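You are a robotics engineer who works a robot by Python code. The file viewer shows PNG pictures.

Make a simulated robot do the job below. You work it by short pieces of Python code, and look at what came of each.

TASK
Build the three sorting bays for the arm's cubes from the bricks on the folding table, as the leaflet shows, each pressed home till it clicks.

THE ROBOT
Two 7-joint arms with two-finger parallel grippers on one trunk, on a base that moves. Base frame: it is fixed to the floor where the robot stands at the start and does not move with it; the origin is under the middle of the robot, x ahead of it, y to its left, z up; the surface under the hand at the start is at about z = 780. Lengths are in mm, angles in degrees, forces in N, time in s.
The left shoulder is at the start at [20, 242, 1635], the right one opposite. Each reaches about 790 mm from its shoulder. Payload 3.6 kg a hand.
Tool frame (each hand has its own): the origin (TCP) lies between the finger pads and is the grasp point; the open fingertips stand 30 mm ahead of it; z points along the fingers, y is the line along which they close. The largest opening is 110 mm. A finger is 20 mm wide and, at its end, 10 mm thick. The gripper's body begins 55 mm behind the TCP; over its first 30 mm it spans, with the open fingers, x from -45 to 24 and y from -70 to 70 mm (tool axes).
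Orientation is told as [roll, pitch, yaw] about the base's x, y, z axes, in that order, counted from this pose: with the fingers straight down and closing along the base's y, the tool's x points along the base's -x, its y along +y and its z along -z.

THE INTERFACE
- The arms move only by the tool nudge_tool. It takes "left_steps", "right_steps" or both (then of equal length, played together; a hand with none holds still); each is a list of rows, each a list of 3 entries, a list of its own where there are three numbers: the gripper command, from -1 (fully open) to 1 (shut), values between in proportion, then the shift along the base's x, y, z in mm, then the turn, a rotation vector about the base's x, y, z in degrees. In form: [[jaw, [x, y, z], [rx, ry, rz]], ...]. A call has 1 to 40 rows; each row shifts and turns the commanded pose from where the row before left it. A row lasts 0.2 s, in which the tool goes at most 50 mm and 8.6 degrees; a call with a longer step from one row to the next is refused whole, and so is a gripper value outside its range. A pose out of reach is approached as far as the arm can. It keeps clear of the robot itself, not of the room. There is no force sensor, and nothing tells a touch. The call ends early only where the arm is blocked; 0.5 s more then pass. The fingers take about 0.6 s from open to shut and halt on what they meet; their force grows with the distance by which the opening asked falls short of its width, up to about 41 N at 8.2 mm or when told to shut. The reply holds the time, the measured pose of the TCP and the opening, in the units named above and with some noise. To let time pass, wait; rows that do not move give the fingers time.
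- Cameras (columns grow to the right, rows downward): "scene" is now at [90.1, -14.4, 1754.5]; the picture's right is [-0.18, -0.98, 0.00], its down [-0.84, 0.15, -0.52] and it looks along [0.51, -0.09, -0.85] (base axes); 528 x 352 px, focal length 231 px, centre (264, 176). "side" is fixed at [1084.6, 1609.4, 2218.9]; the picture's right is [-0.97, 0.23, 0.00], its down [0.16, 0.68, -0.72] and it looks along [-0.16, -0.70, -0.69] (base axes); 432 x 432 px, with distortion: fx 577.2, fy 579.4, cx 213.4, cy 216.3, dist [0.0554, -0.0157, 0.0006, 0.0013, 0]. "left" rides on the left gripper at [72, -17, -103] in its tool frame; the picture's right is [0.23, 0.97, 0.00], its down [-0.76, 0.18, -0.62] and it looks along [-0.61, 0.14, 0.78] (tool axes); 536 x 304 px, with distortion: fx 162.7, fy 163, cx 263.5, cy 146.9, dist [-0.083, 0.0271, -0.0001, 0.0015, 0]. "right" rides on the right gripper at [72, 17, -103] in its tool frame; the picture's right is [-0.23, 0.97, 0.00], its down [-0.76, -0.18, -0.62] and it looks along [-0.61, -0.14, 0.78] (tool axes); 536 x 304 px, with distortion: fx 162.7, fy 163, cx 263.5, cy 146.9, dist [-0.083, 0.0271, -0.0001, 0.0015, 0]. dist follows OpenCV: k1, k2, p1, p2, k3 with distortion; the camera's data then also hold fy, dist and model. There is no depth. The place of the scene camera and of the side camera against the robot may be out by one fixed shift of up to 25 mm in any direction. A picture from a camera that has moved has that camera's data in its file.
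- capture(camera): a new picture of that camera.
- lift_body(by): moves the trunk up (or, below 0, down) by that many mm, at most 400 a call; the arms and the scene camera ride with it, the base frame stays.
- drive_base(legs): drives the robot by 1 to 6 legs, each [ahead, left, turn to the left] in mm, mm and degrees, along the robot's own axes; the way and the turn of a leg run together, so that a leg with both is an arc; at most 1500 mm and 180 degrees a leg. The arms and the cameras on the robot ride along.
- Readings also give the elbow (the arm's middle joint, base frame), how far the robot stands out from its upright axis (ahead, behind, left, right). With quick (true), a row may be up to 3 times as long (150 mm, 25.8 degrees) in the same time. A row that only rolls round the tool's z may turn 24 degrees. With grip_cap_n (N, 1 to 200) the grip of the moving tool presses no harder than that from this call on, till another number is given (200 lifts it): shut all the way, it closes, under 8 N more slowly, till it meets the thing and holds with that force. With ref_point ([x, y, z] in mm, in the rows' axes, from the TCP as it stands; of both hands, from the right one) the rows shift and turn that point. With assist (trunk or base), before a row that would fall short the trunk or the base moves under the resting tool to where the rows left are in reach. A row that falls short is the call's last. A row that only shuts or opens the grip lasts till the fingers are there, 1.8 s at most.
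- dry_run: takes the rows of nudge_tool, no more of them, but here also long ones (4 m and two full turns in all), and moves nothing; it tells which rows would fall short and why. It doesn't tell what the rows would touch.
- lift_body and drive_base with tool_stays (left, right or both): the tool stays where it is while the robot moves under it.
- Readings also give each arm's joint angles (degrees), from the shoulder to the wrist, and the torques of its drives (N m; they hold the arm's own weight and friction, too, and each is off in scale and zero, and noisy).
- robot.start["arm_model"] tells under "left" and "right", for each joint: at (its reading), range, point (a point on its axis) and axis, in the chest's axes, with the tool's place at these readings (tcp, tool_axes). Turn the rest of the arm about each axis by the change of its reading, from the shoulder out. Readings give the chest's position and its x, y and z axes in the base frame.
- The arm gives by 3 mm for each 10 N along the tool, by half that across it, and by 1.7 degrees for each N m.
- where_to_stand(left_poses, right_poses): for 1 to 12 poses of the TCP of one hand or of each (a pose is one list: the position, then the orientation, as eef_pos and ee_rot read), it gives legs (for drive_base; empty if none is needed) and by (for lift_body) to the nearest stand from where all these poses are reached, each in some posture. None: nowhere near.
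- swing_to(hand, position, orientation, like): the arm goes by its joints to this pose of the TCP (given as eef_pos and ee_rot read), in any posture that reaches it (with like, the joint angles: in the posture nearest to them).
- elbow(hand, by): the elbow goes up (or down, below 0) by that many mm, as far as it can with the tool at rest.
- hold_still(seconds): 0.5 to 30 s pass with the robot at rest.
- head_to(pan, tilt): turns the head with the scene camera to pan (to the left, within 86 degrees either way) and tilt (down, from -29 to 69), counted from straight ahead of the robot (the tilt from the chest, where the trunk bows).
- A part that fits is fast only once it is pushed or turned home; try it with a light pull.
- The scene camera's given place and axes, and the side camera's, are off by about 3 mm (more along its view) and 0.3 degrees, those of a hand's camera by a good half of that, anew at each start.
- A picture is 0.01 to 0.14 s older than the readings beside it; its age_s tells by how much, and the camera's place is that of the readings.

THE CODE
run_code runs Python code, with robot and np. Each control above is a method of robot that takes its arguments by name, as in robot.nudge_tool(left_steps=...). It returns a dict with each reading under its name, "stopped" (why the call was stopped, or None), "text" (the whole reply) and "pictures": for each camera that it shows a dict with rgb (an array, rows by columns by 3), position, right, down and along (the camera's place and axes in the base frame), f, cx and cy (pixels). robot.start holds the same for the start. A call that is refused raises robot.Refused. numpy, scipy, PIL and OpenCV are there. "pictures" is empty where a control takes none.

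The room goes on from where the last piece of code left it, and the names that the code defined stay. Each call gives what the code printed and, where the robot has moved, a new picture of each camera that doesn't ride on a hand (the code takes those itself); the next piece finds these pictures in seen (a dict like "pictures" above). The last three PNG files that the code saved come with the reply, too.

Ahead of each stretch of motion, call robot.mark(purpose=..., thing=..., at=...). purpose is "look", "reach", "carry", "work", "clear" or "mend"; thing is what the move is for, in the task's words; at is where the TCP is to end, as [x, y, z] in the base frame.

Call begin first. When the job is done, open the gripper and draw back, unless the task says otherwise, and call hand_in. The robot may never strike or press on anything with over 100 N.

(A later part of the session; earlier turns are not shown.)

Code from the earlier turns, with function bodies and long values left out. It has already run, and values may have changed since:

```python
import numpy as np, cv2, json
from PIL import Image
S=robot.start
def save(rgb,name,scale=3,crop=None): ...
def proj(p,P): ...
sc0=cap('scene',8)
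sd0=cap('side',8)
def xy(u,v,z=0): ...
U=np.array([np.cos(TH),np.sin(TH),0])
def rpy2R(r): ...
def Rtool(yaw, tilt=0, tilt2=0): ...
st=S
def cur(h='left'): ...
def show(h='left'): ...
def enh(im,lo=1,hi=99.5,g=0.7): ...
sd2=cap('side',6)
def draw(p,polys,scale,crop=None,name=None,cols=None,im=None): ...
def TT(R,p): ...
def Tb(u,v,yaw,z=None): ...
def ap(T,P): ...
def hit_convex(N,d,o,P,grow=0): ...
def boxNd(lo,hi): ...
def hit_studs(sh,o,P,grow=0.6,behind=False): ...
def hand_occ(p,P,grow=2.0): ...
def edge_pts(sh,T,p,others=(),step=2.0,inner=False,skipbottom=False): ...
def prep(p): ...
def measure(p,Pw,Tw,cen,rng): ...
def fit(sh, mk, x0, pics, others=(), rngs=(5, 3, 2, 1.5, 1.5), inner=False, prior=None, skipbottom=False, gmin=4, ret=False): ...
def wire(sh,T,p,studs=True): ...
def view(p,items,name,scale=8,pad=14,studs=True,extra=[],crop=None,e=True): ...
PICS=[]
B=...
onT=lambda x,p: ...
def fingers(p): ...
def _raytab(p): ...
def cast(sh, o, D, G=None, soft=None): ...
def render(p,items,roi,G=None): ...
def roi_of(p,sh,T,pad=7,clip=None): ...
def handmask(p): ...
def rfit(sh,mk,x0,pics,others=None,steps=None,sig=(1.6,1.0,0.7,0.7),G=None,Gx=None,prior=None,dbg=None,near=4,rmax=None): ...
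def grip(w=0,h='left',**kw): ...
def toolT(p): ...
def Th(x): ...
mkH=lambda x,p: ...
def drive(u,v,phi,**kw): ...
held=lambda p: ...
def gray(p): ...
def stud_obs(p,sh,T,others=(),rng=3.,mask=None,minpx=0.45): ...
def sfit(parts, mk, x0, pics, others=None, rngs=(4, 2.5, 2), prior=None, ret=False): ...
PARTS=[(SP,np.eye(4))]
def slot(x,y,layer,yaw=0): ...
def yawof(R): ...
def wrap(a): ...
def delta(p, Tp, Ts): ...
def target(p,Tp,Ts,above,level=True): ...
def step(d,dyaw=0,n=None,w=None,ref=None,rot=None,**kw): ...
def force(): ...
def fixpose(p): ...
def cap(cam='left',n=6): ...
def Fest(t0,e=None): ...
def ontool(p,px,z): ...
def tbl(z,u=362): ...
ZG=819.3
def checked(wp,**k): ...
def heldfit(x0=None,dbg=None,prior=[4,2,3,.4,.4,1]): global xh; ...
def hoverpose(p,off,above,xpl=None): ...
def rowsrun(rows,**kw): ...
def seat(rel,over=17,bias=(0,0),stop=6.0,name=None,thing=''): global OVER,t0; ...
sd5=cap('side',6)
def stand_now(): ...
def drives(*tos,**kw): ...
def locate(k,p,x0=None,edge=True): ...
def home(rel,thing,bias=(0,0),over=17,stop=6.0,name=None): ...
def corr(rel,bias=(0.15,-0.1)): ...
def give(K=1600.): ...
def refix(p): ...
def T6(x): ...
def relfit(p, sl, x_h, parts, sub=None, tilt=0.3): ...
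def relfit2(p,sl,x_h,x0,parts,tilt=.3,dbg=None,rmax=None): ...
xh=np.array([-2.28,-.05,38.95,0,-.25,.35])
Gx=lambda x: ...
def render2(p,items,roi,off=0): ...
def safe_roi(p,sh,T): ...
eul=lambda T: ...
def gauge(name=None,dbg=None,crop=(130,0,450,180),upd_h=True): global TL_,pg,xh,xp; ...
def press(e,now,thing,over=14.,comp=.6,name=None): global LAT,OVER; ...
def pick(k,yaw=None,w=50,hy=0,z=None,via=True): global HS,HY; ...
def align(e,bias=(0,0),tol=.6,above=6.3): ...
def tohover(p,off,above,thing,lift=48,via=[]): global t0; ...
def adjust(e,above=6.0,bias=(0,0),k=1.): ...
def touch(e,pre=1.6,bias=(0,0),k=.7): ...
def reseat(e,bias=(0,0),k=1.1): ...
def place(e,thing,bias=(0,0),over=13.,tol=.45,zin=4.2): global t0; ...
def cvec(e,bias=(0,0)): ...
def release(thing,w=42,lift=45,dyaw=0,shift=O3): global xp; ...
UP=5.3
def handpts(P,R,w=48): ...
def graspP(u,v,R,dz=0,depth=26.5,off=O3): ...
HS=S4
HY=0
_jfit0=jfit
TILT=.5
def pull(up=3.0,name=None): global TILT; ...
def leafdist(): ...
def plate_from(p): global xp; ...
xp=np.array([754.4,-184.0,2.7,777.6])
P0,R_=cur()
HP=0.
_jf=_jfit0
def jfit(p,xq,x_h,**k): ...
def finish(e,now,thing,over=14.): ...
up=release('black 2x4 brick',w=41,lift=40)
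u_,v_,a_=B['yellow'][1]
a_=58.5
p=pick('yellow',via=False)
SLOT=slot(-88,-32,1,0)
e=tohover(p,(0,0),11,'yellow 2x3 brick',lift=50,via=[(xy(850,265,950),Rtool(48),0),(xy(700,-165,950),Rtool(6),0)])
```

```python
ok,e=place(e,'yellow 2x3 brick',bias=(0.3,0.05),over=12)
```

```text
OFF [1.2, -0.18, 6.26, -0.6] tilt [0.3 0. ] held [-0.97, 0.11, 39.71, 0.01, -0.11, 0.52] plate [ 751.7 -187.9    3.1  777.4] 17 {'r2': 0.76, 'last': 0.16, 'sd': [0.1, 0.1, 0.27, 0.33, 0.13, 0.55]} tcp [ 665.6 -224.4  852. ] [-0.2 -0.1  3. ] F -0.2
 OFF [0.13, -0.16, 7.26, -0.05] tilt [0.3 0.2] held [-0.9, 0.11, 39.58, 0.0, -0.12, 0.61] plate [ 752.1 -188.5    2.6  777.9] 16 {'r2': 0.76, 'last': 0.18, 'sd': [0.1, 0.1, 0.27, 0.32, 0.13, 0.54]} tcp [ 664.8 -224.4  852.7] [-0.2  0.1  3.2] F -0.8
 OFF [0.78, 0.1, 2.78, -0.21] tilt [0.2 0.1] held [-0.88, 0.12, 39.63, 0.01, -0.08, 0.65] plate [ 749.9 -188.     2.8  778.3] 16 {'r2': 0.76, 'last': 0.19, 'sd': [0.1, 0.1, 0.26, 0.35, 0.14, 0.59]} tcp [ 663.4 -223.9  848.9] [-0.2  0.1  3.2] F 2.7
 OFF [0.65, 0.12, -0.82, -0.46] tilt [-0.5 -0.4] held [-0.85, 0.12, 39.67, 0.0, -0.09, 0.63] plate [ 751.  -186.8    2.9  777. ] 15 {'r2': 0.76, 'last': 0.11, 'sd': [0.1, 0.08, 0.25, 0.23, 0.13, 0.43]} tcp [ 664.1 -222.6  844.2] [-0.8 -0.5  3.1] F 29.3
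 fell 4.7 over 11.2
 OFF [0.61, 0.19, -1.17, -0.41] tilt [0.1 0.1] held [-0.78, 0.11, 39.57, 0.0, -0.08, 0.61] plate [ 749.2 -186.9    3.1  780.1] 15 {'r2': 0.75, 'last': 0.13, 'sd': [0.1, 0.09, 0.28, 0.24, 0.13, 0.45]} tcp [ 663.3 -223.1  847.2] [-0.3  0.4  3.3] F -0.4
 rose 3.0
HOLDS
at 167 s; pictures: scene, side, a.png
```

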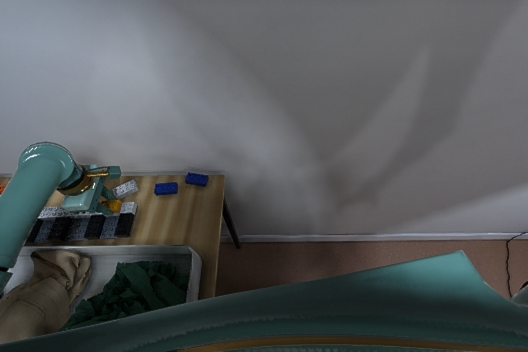

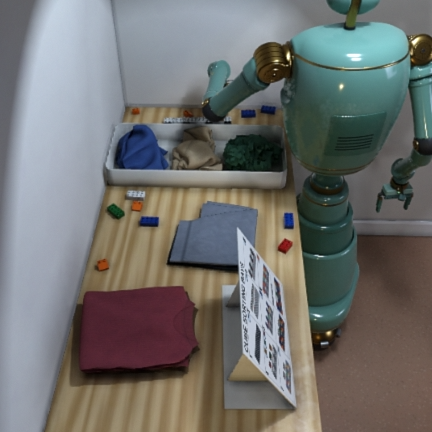

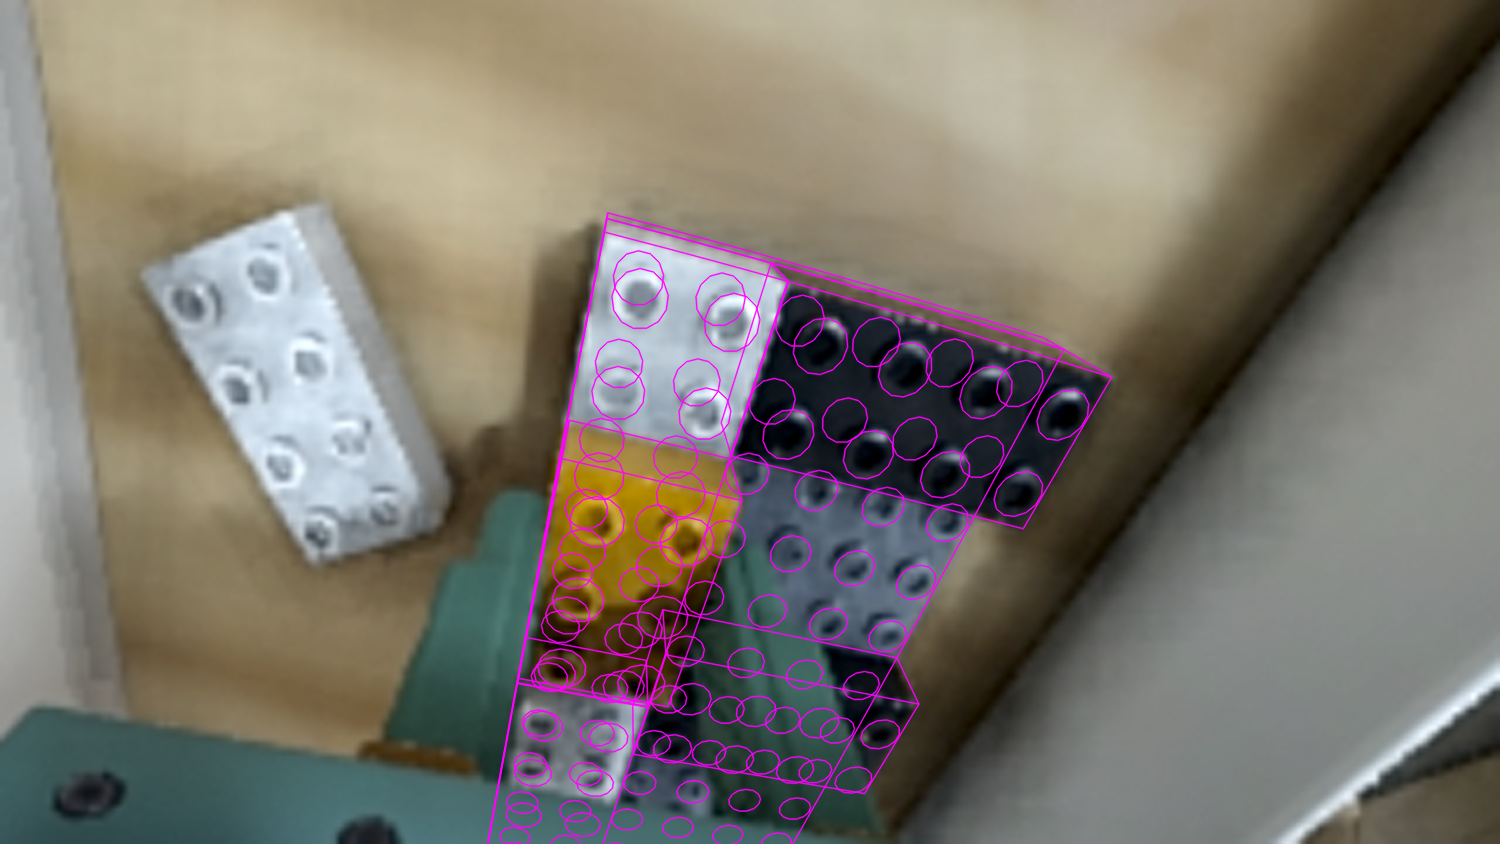

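```python
def boxw(T,lo,hi):
    C=np.array([[x,y,z] for x in(lo[0],hi[0]) for y in(lo[1],hi[1]) for z in(lo[2],hi[2])]); 
    return [ap(T,C[[i,j]]) for i in range(8) for j in range(i) if bin(i^j).count('1')==1]
ims=[]
for p_,P,R in((sd2,xy(478.3,846.7,994.2),Rtool(0)),(sd2,xy(565.4,516.2,980),Rtool(0)),(sd0,np.array(S['left_eef_pos']),rpy2R([0,0,0])),(sd5,xy(949.8,123.1,960.9),Rtool(-49))):
    T=TT(R,P+U*9); q=proj(p_,ap(T,[0,0,-90]))[0].astype(int); c=(q[0]-35,max(0,q[1]-40),q[0]+35,max(0,q[1]-40)+85)
    ims.append(np.vstack([draw(p_,[],5.5,c,im=enh(p_['rgb'])),draw(p_,boxw(T,[-45,-60,-110],[24,60,-55]),5.5,c,im=enh(p_['rgb']))]))
Image.fromarray(np.hstack(ims)).save('a.png')
save(enh(sc0['rgb']),'b.png',9,(215,135,385,270))
p=[q for q in PICS if abs(q['t']-133.6)<.05][0]
_=view(p,[],'c.png',crop=(150,110,420,170),extra=[np.array([xy(u,v,781) for v in range(200,760,10)]) for u in(1080,1090)])
```

```text
at 167 s; pictures: a.png, b.png, c.png
```

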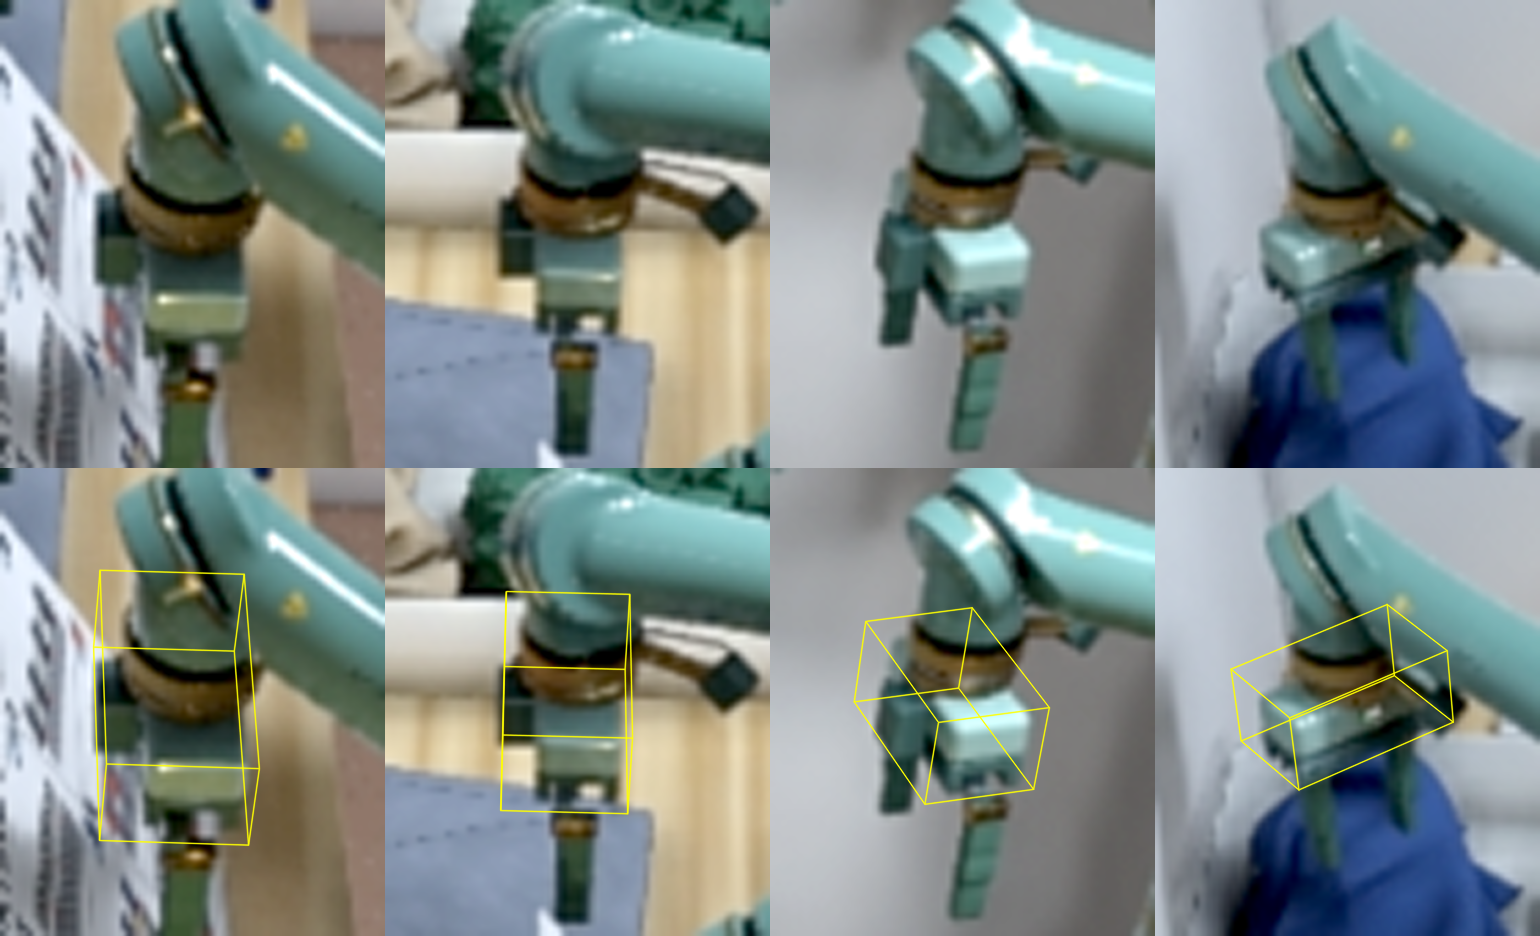

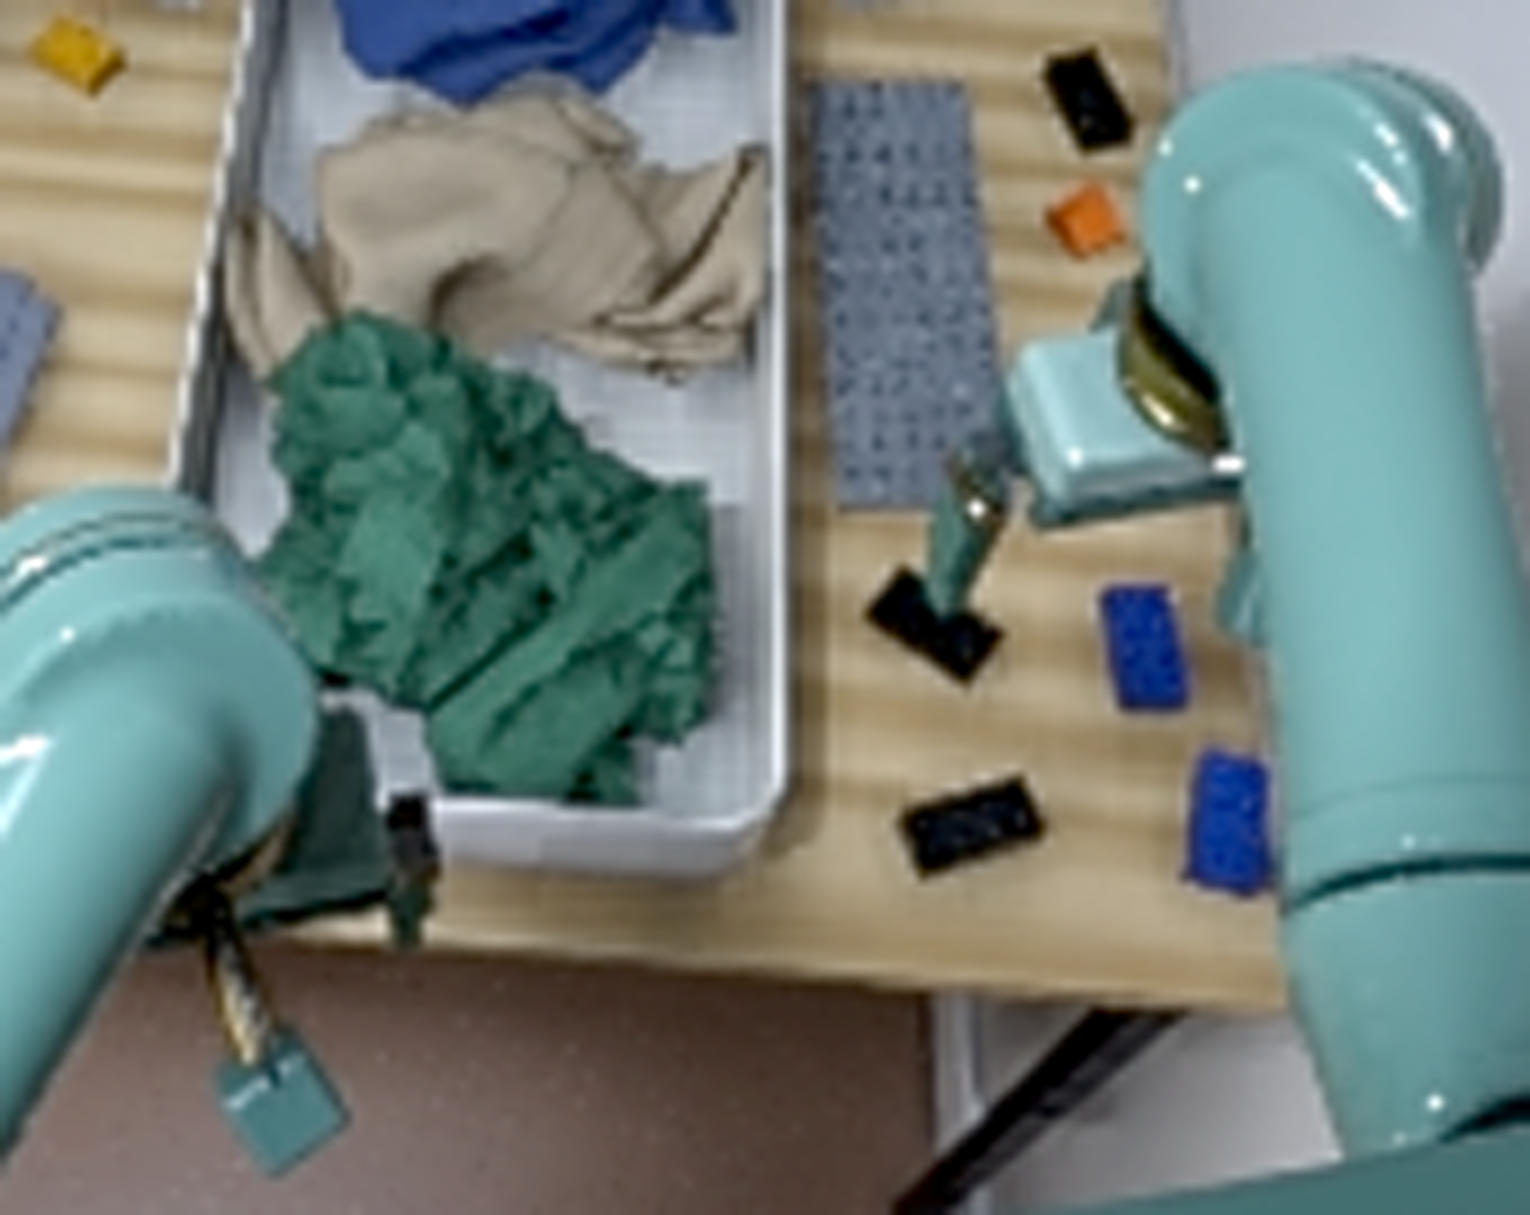

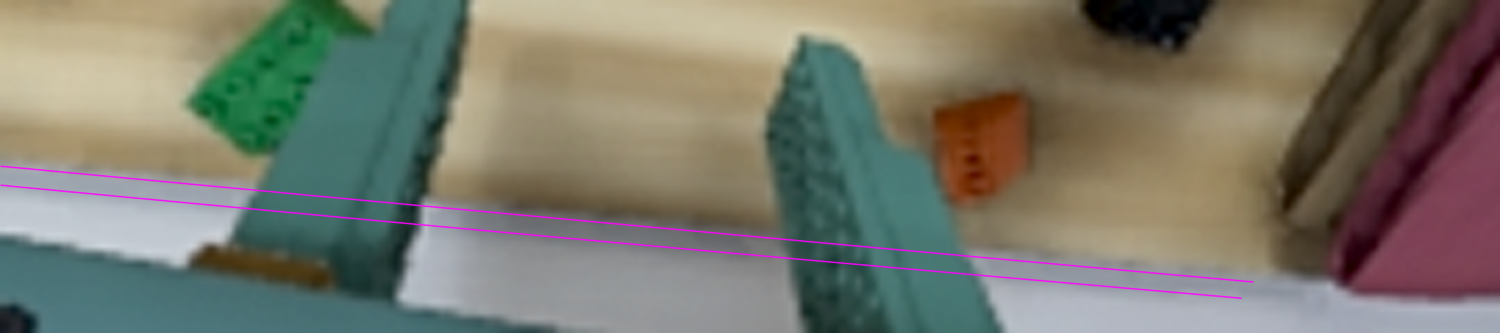

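```python
import inspect
names=['uv','xy','cur','show','stand_now','Rtool','checked','move','grip','rowsrun','drives','cap','locate','view','orthoT','pick','heldfit','graspP','handpts','hoverpose','tohover','plate_from','gauge','place','align','adjust','touch','reseat','press','pull','finish','release','slot','target','leafdist','Tb']
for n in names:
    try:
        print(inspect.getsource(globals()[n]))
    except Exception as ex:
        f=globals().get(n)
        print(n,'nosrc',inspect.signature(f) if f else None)
print(B); print(PARTS); print(SLOT,HS,HY,xh,xp,UP)
show()
```

```text
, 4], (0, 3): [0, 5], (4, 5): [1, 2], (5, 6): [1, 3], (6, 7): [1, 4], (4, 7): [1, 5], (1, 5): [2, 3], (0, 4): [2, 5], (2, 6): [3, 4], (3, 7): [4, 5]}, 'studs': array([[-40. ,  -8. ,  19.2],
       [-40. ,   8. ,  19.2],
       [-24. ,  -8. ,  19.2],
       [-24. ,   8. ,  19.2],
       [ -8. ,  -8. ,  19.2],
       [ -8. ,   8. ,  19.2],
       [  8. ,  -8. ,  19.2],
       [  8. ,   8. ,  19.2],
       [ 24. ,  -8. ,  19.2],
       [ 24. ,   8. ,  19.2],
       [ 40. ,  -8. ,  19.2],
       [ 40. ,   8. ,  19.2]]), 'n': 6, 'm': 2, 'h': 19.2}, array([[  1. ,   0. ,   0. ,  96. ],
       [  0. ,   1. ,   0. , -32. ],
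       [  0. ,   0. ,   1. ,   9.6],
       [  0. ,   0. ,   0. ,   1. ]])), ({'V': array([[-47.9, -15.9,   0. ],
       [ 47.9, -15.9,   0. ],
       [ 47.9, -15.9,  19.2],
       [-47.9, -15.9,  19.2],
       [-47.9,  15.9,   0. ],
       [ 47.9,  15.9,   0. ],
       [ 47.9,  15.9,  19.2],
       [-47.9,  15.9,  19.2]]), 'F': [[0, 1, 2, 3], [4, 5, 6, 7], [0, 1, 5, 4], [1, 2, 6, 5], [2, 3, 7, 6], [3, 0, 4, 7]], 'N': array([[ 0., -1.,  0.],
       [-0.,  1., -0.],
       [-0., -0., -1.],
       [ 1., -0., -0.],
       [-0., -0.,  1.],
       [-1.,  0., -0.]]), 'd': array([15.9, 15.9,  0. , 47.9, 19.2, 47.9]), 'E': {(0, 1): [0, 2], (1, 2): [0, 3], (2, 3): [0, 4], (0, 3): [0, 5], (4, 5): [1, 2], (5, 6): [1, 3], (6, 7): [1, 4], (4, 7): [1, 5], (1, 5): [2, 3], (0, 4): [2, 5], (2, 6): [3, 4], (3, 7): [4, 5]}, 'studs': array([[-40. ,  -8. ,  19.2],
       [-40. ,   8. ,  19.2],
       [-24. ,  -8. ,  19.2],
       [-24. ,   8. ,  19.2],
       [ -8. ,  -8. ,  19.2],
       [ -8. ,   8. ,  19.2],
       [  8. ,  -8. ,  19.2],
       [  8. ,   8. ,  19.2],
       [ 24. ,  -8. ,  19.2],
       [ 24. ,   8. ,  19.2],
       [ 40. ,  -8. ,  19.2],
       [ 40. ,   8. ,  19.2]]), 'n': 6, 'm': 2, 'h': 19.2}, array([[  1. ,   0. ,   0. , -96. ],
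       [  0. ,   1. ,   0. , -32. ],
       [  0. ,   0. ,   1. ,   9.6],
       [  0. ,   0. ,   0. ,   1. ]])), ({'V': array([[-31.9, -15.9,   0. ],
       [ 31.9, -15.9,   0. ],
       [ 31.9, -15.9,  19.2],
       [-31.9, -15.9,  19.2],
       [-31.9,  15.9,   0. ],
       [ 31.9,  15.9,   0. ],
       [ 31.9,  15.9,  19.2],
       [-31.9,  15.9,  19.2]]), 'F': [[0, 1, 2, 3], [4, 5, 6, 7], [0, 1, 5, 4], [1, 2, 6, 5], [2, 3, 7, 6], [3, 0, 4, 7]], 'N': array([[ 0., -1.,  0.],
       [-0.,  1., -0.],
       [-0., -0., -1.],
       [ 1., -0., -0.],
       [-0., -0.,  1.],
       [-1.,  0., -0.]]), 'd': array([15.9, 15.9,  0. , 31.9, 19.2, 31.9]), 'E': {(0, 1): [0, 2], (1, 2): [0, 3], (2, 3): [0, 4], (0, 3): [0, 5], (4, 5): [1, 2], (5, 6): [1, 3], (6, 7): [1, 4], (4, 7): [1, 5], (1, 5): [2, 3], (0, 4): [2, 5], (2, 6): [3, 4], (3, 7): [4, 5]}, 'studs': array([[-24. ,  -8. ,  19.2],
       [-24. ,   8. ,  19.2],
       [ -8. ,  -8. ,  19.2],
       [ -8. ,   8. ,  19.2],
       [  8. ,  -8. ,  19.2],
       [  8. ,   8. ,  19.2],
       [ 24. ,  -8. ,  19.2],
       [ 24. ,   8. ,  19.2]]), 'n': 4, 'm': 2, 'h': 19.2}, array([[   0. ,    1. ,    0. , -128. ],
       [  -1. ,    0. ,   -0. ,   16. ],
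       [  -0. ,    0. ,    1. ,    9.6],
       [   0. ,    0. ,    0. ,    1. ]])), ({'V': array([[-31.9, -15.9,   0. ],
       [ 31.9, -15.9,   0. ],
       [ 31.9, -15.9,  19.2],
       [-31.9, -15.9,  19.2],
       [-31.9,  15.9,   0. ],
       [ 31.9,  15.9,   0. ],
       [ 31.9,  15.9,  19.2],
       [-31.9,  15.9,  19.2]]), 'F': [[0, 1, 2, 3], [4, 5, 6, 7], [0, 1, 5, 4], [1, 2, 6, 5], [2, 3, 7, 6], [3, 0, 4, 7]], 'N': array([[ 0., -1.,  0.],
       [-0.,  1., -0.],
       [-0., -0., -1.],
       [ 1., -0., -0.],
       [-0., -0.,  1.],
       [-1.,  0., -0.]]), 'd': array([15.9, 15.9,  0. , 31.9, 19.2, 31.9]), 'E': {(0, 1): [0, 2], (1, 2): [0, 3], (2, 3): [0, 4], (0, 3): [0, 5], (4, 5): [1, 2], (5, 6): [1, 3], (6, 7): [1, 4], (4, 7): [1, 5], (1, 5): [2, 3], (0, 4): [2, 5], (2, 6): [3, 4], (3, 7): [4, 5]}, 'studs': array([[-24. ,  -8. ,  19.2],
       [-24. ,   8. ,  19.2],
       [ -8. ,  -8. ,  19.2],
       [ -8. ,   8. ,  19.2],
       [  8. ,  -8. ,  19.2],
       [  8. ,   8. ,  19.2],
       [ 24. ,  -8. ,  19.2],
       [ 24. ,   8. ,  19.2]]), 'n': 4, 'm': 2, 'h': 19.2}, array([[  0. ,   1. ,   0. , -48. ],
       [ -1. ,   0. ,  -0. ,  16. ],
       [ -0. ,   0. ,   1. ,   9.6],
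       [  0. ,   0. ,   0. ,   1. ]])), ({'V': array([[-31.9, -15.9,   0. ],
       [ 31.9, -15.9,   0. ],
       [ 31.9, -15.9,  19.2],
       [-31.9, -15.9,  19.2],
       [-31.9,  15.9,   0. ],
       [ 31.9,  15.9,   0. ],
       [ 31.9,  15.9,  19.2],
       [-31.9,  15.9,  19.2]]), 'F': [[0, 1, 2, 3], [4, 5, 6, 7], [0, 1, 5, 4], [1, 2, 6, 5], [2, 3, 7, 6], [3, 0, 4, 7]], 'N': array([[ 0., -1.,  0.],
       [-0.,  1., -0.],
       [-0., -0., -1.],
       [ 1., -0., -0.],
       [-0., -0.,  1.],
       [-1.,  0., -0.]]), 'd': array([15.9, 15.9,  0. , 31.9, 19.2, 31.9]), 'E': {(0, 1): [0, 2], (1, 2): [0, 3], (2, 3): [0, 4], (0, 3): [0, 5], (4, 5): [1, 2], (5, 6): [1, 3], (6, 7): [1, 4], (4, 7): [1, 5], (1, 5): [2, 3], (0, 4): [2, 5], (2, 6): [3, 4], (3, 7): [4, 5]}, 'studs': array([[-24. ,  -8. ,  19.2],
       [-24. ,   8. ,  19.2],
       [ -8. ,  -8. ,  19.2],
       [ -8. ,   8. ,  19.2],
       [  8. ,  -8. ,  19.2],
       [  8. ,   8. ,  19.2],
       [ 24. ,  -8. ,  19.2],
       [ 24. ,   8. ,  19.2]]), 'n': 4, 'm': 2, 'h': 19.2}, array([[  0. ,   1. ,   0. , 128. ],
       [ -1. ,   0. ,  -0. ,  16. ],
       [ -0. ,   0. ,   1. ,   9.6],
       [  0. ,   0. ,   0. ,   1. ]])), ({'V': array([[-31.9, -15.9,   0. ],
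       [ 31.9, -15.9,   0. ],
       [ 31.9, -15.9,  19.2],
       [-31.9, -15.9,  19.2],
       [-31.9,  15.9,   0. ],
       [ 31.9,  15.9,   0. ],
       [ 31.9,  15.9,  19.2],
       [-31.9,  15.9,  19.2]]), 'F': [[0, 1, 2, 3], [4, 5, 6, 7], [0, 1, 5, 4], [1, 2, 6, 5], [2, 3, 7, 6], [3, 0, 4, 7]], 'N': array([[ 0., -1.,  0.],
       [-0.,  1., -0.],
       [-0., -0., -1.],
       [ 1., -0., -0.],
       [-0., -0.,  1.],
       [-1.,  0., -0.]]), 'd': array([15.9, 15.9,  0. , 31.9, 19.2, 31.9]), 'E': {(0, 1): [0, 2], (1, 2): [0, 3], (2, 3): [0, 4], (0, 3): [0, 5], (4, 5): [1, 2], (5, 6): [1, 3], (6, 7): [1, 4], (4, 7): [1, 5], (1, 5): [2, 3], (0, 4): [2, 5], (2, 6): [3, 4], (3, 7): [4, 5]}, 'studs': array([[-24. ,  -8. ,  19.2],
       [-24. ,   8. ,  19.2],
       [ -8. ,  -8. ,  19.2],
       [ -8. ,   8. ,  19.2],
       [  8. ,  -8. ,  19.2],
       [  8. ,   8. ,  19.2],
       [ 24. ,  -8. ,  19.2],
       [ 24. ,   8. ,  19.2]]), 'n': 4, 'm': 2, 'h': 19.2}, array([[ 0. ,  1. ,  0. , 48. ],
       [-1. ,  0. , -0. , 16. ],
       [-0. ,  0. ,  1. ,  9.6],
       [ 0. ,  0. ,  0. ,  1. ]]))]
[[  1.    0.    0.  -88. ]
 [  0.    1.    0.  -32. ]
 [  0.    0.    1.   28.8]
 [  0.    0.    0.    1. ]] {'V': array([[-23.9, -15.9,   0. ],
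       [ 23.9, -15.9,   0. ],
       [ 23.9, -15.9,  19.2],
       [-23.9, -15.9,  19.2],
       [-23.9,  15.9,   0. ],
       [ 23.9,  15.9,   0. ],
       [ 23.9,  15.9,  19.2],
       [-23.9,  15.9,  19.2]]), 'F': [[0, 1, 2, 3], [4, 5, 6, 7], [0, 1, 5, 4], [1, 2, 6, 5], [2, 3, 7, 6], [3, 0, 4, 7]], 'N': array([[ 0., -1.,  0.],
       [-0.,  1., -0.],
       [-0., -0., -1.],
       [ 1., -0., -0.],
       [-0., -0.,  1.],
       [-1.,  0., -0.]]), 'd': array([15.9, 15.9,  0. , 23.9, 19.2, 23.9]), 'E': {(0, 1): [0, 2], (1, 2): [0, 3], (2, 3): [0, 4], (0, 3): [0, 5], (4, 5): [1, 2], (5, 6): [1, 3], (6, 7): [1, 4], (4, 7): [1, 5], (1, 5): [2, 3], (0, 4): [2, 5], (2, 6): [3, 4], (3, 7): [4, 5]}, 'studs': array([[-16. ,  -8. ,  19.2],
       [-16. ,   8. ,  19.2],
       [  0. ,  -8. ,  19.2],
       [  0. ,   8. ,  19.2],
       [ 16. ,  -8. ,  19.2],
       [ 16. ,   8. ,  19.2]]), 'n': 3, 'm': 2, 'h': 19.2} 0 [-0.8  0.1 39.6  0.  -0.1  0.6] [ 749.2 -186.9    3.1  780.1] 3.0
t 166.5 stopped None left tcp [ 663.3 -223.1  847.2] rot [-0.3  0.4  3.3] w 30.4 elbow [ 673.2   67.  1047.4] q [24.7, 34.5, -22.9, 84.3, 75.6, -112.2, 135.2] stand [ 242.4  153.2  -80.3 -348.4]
at 167 s; pictures: none, as the robot has not moved
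```

```python
import inspect
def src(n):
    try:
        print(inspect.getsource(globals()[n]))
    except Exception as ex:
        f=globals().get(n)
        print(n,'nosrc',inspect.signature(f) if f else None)
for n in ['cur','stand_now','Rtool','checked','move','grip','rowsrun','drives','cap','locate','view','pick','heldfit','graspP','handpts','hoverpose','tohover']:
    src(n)
```

```text
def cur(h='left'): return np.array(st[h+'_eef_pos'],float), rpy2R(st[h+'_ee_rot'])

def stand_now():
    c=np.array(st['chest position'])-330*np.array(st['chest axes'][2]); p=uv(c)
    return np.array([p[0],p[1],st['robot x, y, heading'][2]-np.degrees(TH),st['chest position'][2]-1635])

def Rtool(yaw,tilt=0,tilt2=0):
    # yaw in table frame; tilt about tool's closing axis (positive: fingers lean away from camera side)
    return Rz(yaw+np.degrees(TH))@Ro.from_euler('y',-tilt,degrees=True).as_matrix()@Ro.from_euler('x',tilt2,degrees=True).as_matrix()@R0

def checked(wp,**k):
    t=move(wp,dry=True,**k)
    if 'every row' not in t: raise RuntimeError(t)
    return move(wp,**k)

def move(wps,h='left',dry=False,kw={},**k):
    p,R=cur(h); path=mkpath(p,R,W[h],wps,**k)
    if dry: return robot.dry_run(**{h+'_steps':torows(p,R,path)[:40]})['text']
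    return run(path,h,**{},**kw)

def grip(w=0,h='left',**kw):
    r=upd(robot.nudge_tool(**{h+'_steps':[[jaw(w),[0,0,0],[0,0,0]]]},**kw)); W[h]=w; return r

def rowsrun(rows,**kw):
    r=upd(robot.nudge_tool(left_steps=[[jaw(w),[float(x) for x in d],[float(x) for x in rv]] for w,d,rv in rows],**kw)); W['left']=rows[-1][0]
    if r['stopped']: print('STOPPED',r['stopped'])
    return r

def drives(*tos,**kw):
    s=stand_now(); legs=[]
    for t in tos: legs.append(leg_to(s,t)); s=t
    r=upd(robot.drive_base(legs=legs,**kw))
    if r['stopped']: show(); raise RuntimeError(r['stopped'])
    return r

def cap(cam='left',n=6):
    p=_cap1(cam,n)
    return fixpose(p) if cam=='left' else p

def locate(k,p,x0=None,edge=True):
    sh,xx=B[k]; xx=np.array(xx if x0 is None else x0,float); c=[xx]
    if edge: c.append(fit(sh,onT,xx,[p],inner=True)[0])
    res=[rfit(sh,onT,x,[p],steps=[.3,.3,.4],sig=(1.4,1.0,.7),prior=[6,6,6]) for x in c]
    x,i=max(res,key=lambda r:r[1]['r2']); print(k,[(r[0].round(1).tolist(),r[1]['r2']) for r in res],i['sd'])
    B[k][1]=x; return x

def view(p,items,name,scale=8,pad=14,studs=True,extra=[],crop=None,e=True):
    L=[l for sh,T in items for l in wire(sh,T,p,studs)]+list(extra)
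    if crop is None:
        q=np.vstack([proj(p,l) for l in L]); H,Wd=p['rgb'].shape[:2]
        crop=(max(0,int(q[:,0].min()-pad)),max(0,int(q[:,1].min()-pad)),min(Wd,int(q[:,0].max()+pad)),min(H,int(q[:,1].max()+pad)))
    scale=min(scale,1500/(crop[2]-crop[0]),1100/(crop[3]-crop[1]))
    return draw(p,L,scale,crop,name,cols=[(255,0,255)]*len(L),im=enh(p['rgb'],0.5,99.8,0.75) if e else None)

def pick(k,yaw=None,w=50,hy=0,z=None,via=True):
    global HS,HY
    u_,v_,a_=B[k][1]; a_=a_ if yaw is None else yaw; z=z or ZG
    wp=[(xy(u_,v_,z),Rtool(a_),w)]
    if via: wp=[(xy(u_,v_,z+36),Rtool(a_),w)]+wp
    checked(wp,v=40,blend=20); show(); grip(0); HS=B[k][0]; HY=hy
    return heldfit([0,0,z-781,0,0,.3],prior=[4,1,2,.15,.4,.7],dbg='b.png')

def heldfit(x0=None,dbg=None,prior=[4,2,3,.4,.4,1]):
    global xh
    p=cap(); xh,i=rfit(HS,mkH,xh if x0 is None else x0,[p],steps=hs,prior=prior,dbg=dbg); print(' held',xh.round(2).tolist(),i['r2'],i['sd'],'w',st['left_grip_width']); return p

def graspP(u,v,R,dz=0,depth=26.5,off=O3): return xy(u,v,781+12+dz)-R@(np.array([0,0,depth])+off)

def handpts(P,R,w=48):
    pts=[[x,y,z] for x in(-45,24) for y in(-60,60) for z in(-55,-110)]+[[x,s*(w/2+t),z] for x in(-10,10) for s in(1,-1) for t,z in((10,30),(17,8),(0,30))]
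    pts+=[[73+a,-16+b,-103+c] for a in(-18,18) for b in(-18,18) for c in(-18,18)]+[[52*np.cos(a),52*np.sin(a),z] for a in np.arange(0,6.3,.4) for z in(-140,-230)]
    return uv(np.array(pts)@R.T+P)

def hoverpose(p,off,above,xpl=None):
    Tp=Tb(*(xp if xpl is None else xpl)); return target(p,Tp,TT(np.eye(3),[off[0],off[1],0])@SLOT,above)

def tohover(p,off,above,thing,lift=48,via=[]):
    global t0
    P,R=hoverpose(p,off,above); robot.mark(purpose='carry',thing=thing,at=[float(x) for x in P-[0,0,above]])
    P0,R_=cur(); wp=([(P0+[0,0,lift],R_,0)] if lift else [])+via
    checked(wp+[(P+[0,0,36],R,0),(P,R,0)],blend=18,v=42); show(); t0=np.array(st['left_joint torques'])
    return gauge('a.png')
at 167 s; pictures: none, as the robot has not moved
```

```python
ps=cap('scene'); pd=cap('side')
from PIL import Image
Image.fromarray(ps['rgb']).resize((1320,880),Image.LANCZOS).save('a.png')
Image.fromarray(pd['rgb']).resize((1080,1080),Image.LANCZOS).save('b.png')
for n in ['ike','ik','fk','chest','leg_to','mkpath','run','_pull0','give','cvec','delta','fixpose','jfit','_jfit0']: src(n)
print(st['text'])
```

```text
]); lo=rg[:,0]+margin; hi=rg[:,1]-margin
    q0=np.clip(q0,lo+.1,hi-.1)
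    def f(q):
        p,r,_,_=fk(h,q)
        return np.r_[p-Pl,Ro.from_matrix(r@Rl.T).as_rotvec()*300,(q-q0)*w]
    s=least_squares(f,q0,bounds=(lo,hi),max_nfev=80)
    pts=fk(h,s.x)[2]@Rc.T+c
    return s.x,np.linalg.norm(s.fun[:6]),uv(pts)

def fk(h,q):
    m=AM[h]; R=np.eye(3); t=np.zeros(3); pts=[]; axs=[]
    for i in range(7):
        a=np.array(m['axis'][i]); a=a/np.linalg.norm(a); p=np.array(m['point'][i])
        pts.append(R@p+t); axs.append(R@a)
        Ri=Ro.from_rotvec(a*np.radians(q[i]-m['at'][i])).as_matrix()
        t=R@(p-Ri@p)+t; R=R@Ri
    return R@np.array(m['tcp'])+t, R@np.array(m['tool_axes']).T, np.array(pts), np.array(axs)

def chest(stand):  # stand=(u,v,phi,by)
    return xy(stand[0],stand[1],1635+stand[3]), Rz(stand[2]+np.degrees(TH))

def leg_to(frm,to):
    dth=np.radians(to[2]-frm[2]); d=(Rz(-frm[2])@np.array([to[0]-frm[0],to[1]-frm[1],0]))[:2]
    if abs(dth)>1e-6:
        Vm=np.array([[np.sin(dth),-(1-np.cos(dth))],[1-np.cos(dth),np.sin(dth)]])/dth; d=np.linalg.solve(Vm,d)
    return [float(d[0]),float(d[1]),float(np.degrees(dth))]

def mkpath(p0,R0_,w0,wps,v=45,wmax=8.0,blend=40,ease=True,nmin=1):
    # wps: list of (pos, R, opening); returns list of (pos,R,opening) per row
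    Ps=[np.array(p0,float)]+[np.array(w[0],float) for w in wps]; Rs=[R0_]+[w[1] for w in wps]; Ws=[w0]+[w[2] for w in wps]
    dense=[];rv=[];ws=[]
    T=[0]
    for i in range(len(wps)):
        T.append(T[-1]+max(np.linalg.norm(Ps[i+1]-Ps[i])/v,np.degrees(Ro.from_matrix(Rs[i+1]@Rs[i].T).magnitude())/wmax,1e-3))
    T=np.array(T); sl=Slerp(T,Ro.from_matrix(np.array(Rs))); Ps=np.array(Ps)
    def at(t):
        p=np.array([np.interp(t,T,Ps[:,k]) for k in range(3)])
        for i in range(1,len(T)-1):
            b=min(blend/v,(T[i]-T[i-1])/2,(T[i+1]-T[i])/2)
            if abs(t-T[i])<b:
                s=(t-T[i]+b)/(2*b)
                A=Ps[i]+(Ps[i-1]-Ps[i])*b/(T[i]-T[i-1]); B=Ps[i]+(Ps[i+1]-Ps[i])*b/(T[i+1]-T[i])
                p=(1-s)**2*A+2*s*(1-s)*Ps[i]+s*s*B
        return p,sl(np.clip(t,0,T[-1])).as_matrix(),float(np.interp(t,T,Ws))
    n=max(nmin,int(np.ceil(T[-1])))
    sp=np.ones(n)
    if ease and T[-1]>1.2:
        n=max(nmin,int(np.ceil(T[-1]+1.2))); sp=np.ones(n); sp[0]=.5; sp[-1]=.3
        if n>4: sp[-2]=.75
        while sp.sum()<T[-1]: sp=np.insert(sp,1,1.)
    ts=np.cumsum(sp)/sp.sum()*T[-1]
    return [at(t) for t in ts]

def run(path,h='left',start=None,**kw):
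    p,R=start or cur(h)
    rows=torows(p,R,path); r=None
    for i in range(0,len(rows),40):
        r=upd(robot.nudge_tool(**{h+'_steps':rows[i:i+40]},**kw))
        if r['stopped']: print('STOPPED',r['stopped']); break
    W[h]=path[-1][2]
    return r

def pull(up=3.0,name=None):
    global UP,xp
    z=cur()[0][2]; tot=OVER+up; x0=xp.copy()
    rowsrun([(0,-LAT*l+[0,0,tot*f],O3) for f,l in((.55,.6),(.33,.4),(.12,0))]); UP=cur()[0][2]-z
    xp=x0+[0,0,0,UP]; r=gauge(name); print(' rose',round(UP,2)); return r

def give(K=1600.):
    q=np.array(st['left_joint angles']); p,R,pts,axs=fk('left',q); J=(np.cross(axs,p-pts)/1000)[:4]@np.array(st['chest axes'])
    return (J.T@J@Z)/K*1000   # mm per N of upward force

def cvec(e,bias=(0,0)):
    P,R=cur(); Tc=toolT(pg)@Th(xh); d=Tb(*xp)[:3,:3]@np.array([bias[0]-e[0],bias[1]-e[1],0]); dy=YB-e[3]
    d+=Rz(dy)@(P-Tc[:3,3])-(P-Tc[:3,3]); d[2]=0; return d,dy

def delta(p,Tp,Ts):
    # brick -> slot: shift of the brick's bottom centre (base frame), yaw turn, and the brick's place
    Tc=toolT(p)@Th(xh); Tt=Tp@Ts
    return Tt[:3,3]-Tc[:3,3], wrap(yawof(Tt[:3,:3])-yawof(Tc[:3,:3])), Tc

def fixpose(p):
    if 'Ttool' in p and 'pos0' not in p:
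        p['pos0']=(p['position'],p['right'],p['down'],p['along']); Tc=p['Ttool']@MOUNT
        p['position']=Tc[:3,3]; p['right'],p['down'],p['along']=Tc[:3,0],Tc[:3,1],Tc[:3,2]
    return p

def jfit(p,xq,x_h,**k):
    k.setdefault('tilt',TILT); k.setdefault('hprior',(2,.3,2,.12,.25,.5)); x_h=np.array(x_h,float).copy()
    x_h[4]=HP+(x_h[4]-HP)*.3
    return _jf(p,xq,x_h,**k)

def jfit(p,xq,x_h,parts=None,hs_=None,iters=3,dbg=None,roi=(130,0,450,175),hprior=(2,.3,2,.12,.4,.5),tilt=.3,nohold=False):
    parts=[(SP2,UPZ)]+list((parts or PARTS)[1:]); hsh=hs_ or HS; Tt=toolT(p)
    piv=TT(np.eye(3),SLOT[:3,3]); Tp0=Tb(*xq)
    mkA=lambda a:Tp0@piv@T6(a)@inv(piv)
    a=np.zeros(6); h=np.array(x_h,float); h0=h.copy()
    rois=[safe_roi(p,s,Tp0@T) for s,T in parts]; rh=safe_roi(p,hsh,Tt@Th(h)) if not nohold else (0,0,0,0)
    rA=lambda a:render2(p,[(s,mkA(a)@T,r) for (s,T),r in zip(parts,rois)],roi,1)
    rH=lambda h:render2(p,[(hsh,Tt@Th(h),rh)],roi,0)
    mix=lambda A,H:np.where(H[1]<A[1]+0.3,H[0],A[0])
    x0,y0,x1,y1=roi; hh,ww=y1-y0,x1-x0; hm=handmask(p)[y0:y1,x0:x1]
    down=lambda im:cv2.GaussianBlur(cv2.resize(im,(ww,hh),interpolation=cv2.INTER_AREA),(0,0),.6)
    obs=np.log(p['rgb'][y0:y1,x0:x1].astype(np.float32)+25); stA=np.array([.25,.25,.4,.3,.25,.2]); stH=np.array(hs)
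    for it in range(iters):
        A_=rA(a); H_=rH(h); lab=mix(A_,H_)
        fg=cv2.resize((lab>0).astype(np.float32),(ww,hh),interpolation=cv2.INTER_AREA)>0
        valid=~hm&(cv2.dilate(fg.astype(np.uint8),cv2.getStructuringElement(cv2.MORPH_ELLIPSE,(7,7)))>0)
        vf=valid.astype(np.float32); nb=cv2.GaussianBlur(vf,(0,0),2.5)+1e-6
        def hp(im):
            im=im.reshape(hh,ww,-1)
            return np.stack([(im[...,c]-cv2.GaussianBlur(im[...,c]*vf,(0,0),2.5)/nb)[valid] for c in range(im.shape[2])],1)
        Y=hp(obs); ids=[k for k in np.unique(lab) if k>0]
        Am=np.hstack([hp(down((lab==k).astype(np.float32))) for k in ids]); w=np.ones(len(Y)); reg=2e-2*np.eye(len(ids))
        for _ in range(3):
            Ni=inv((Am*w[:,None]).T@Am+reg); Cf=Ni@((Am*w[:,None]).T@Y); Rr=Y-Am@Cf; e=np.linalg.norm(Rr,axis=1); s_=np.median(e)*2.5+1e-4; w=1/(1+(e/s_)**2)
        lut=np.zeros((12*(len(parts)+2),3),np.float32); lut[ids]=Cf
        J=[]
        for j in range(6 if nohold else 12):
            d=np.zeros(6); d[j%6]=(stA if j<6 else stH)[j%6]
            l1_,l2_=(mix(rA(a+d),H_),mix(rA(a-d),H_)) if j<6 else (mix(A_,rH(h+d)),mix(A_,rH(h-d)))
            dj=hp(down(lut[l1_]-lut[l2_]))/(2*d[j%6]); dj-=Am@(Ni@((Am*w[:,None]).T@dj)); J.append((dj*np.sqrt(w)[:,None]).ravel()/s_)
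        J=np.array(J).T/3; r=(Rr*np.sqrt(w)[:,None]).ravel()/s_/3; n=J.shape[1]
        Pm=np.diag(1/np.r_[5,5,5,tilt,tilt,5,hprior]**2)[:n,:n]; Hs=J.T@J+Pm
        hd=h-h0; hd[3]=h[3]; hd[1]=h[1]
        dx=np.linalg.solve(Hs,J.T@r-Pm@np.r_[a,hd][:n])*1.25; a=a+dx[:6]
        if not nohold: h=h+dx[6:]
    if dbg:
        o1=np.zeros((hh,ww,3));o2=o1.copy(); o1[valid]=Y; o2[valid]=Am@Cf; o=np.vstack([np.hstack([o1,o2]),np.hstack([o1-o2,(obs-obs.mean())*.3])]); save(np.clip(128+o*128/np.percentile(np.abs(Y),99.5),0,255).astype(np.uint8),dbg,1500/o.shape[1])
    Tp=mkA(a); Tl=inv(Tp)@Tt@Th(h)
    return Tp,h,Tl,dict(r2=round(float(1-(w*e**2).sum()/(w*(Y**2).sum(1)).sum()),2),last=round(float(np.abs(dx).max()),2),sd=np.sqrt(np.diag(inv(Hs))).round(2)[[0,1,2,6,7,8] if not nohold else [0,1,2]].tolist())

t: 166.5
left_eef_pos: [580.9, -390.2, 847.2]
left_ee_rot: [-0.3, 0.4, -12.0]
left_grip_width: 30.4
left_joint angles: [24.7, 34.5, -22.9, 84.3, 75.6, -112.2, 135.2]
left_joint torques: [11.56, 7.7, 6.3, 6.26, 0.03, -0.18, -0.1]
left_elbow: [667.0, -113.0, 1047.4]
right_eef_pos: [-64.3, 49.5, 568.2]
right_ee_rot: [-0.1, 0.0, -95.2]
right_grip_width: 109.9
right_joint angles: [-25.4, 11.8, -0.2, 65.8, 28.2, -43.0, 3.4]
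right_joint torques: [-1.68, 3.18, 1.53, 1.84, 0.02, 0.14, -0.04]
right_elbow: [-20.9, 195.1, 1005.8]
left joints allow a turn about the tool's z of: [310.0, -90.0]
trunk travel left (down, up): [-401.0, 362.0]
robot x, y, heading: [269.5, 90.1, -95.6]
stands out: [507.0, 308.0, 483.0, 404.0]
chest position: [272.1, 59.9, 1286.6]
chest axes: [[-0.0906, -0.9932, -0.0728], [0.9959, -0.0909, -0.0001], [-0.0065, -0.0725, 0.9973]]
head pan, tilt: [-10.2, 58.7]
at 167 s; pictures: a.png, b.png
```

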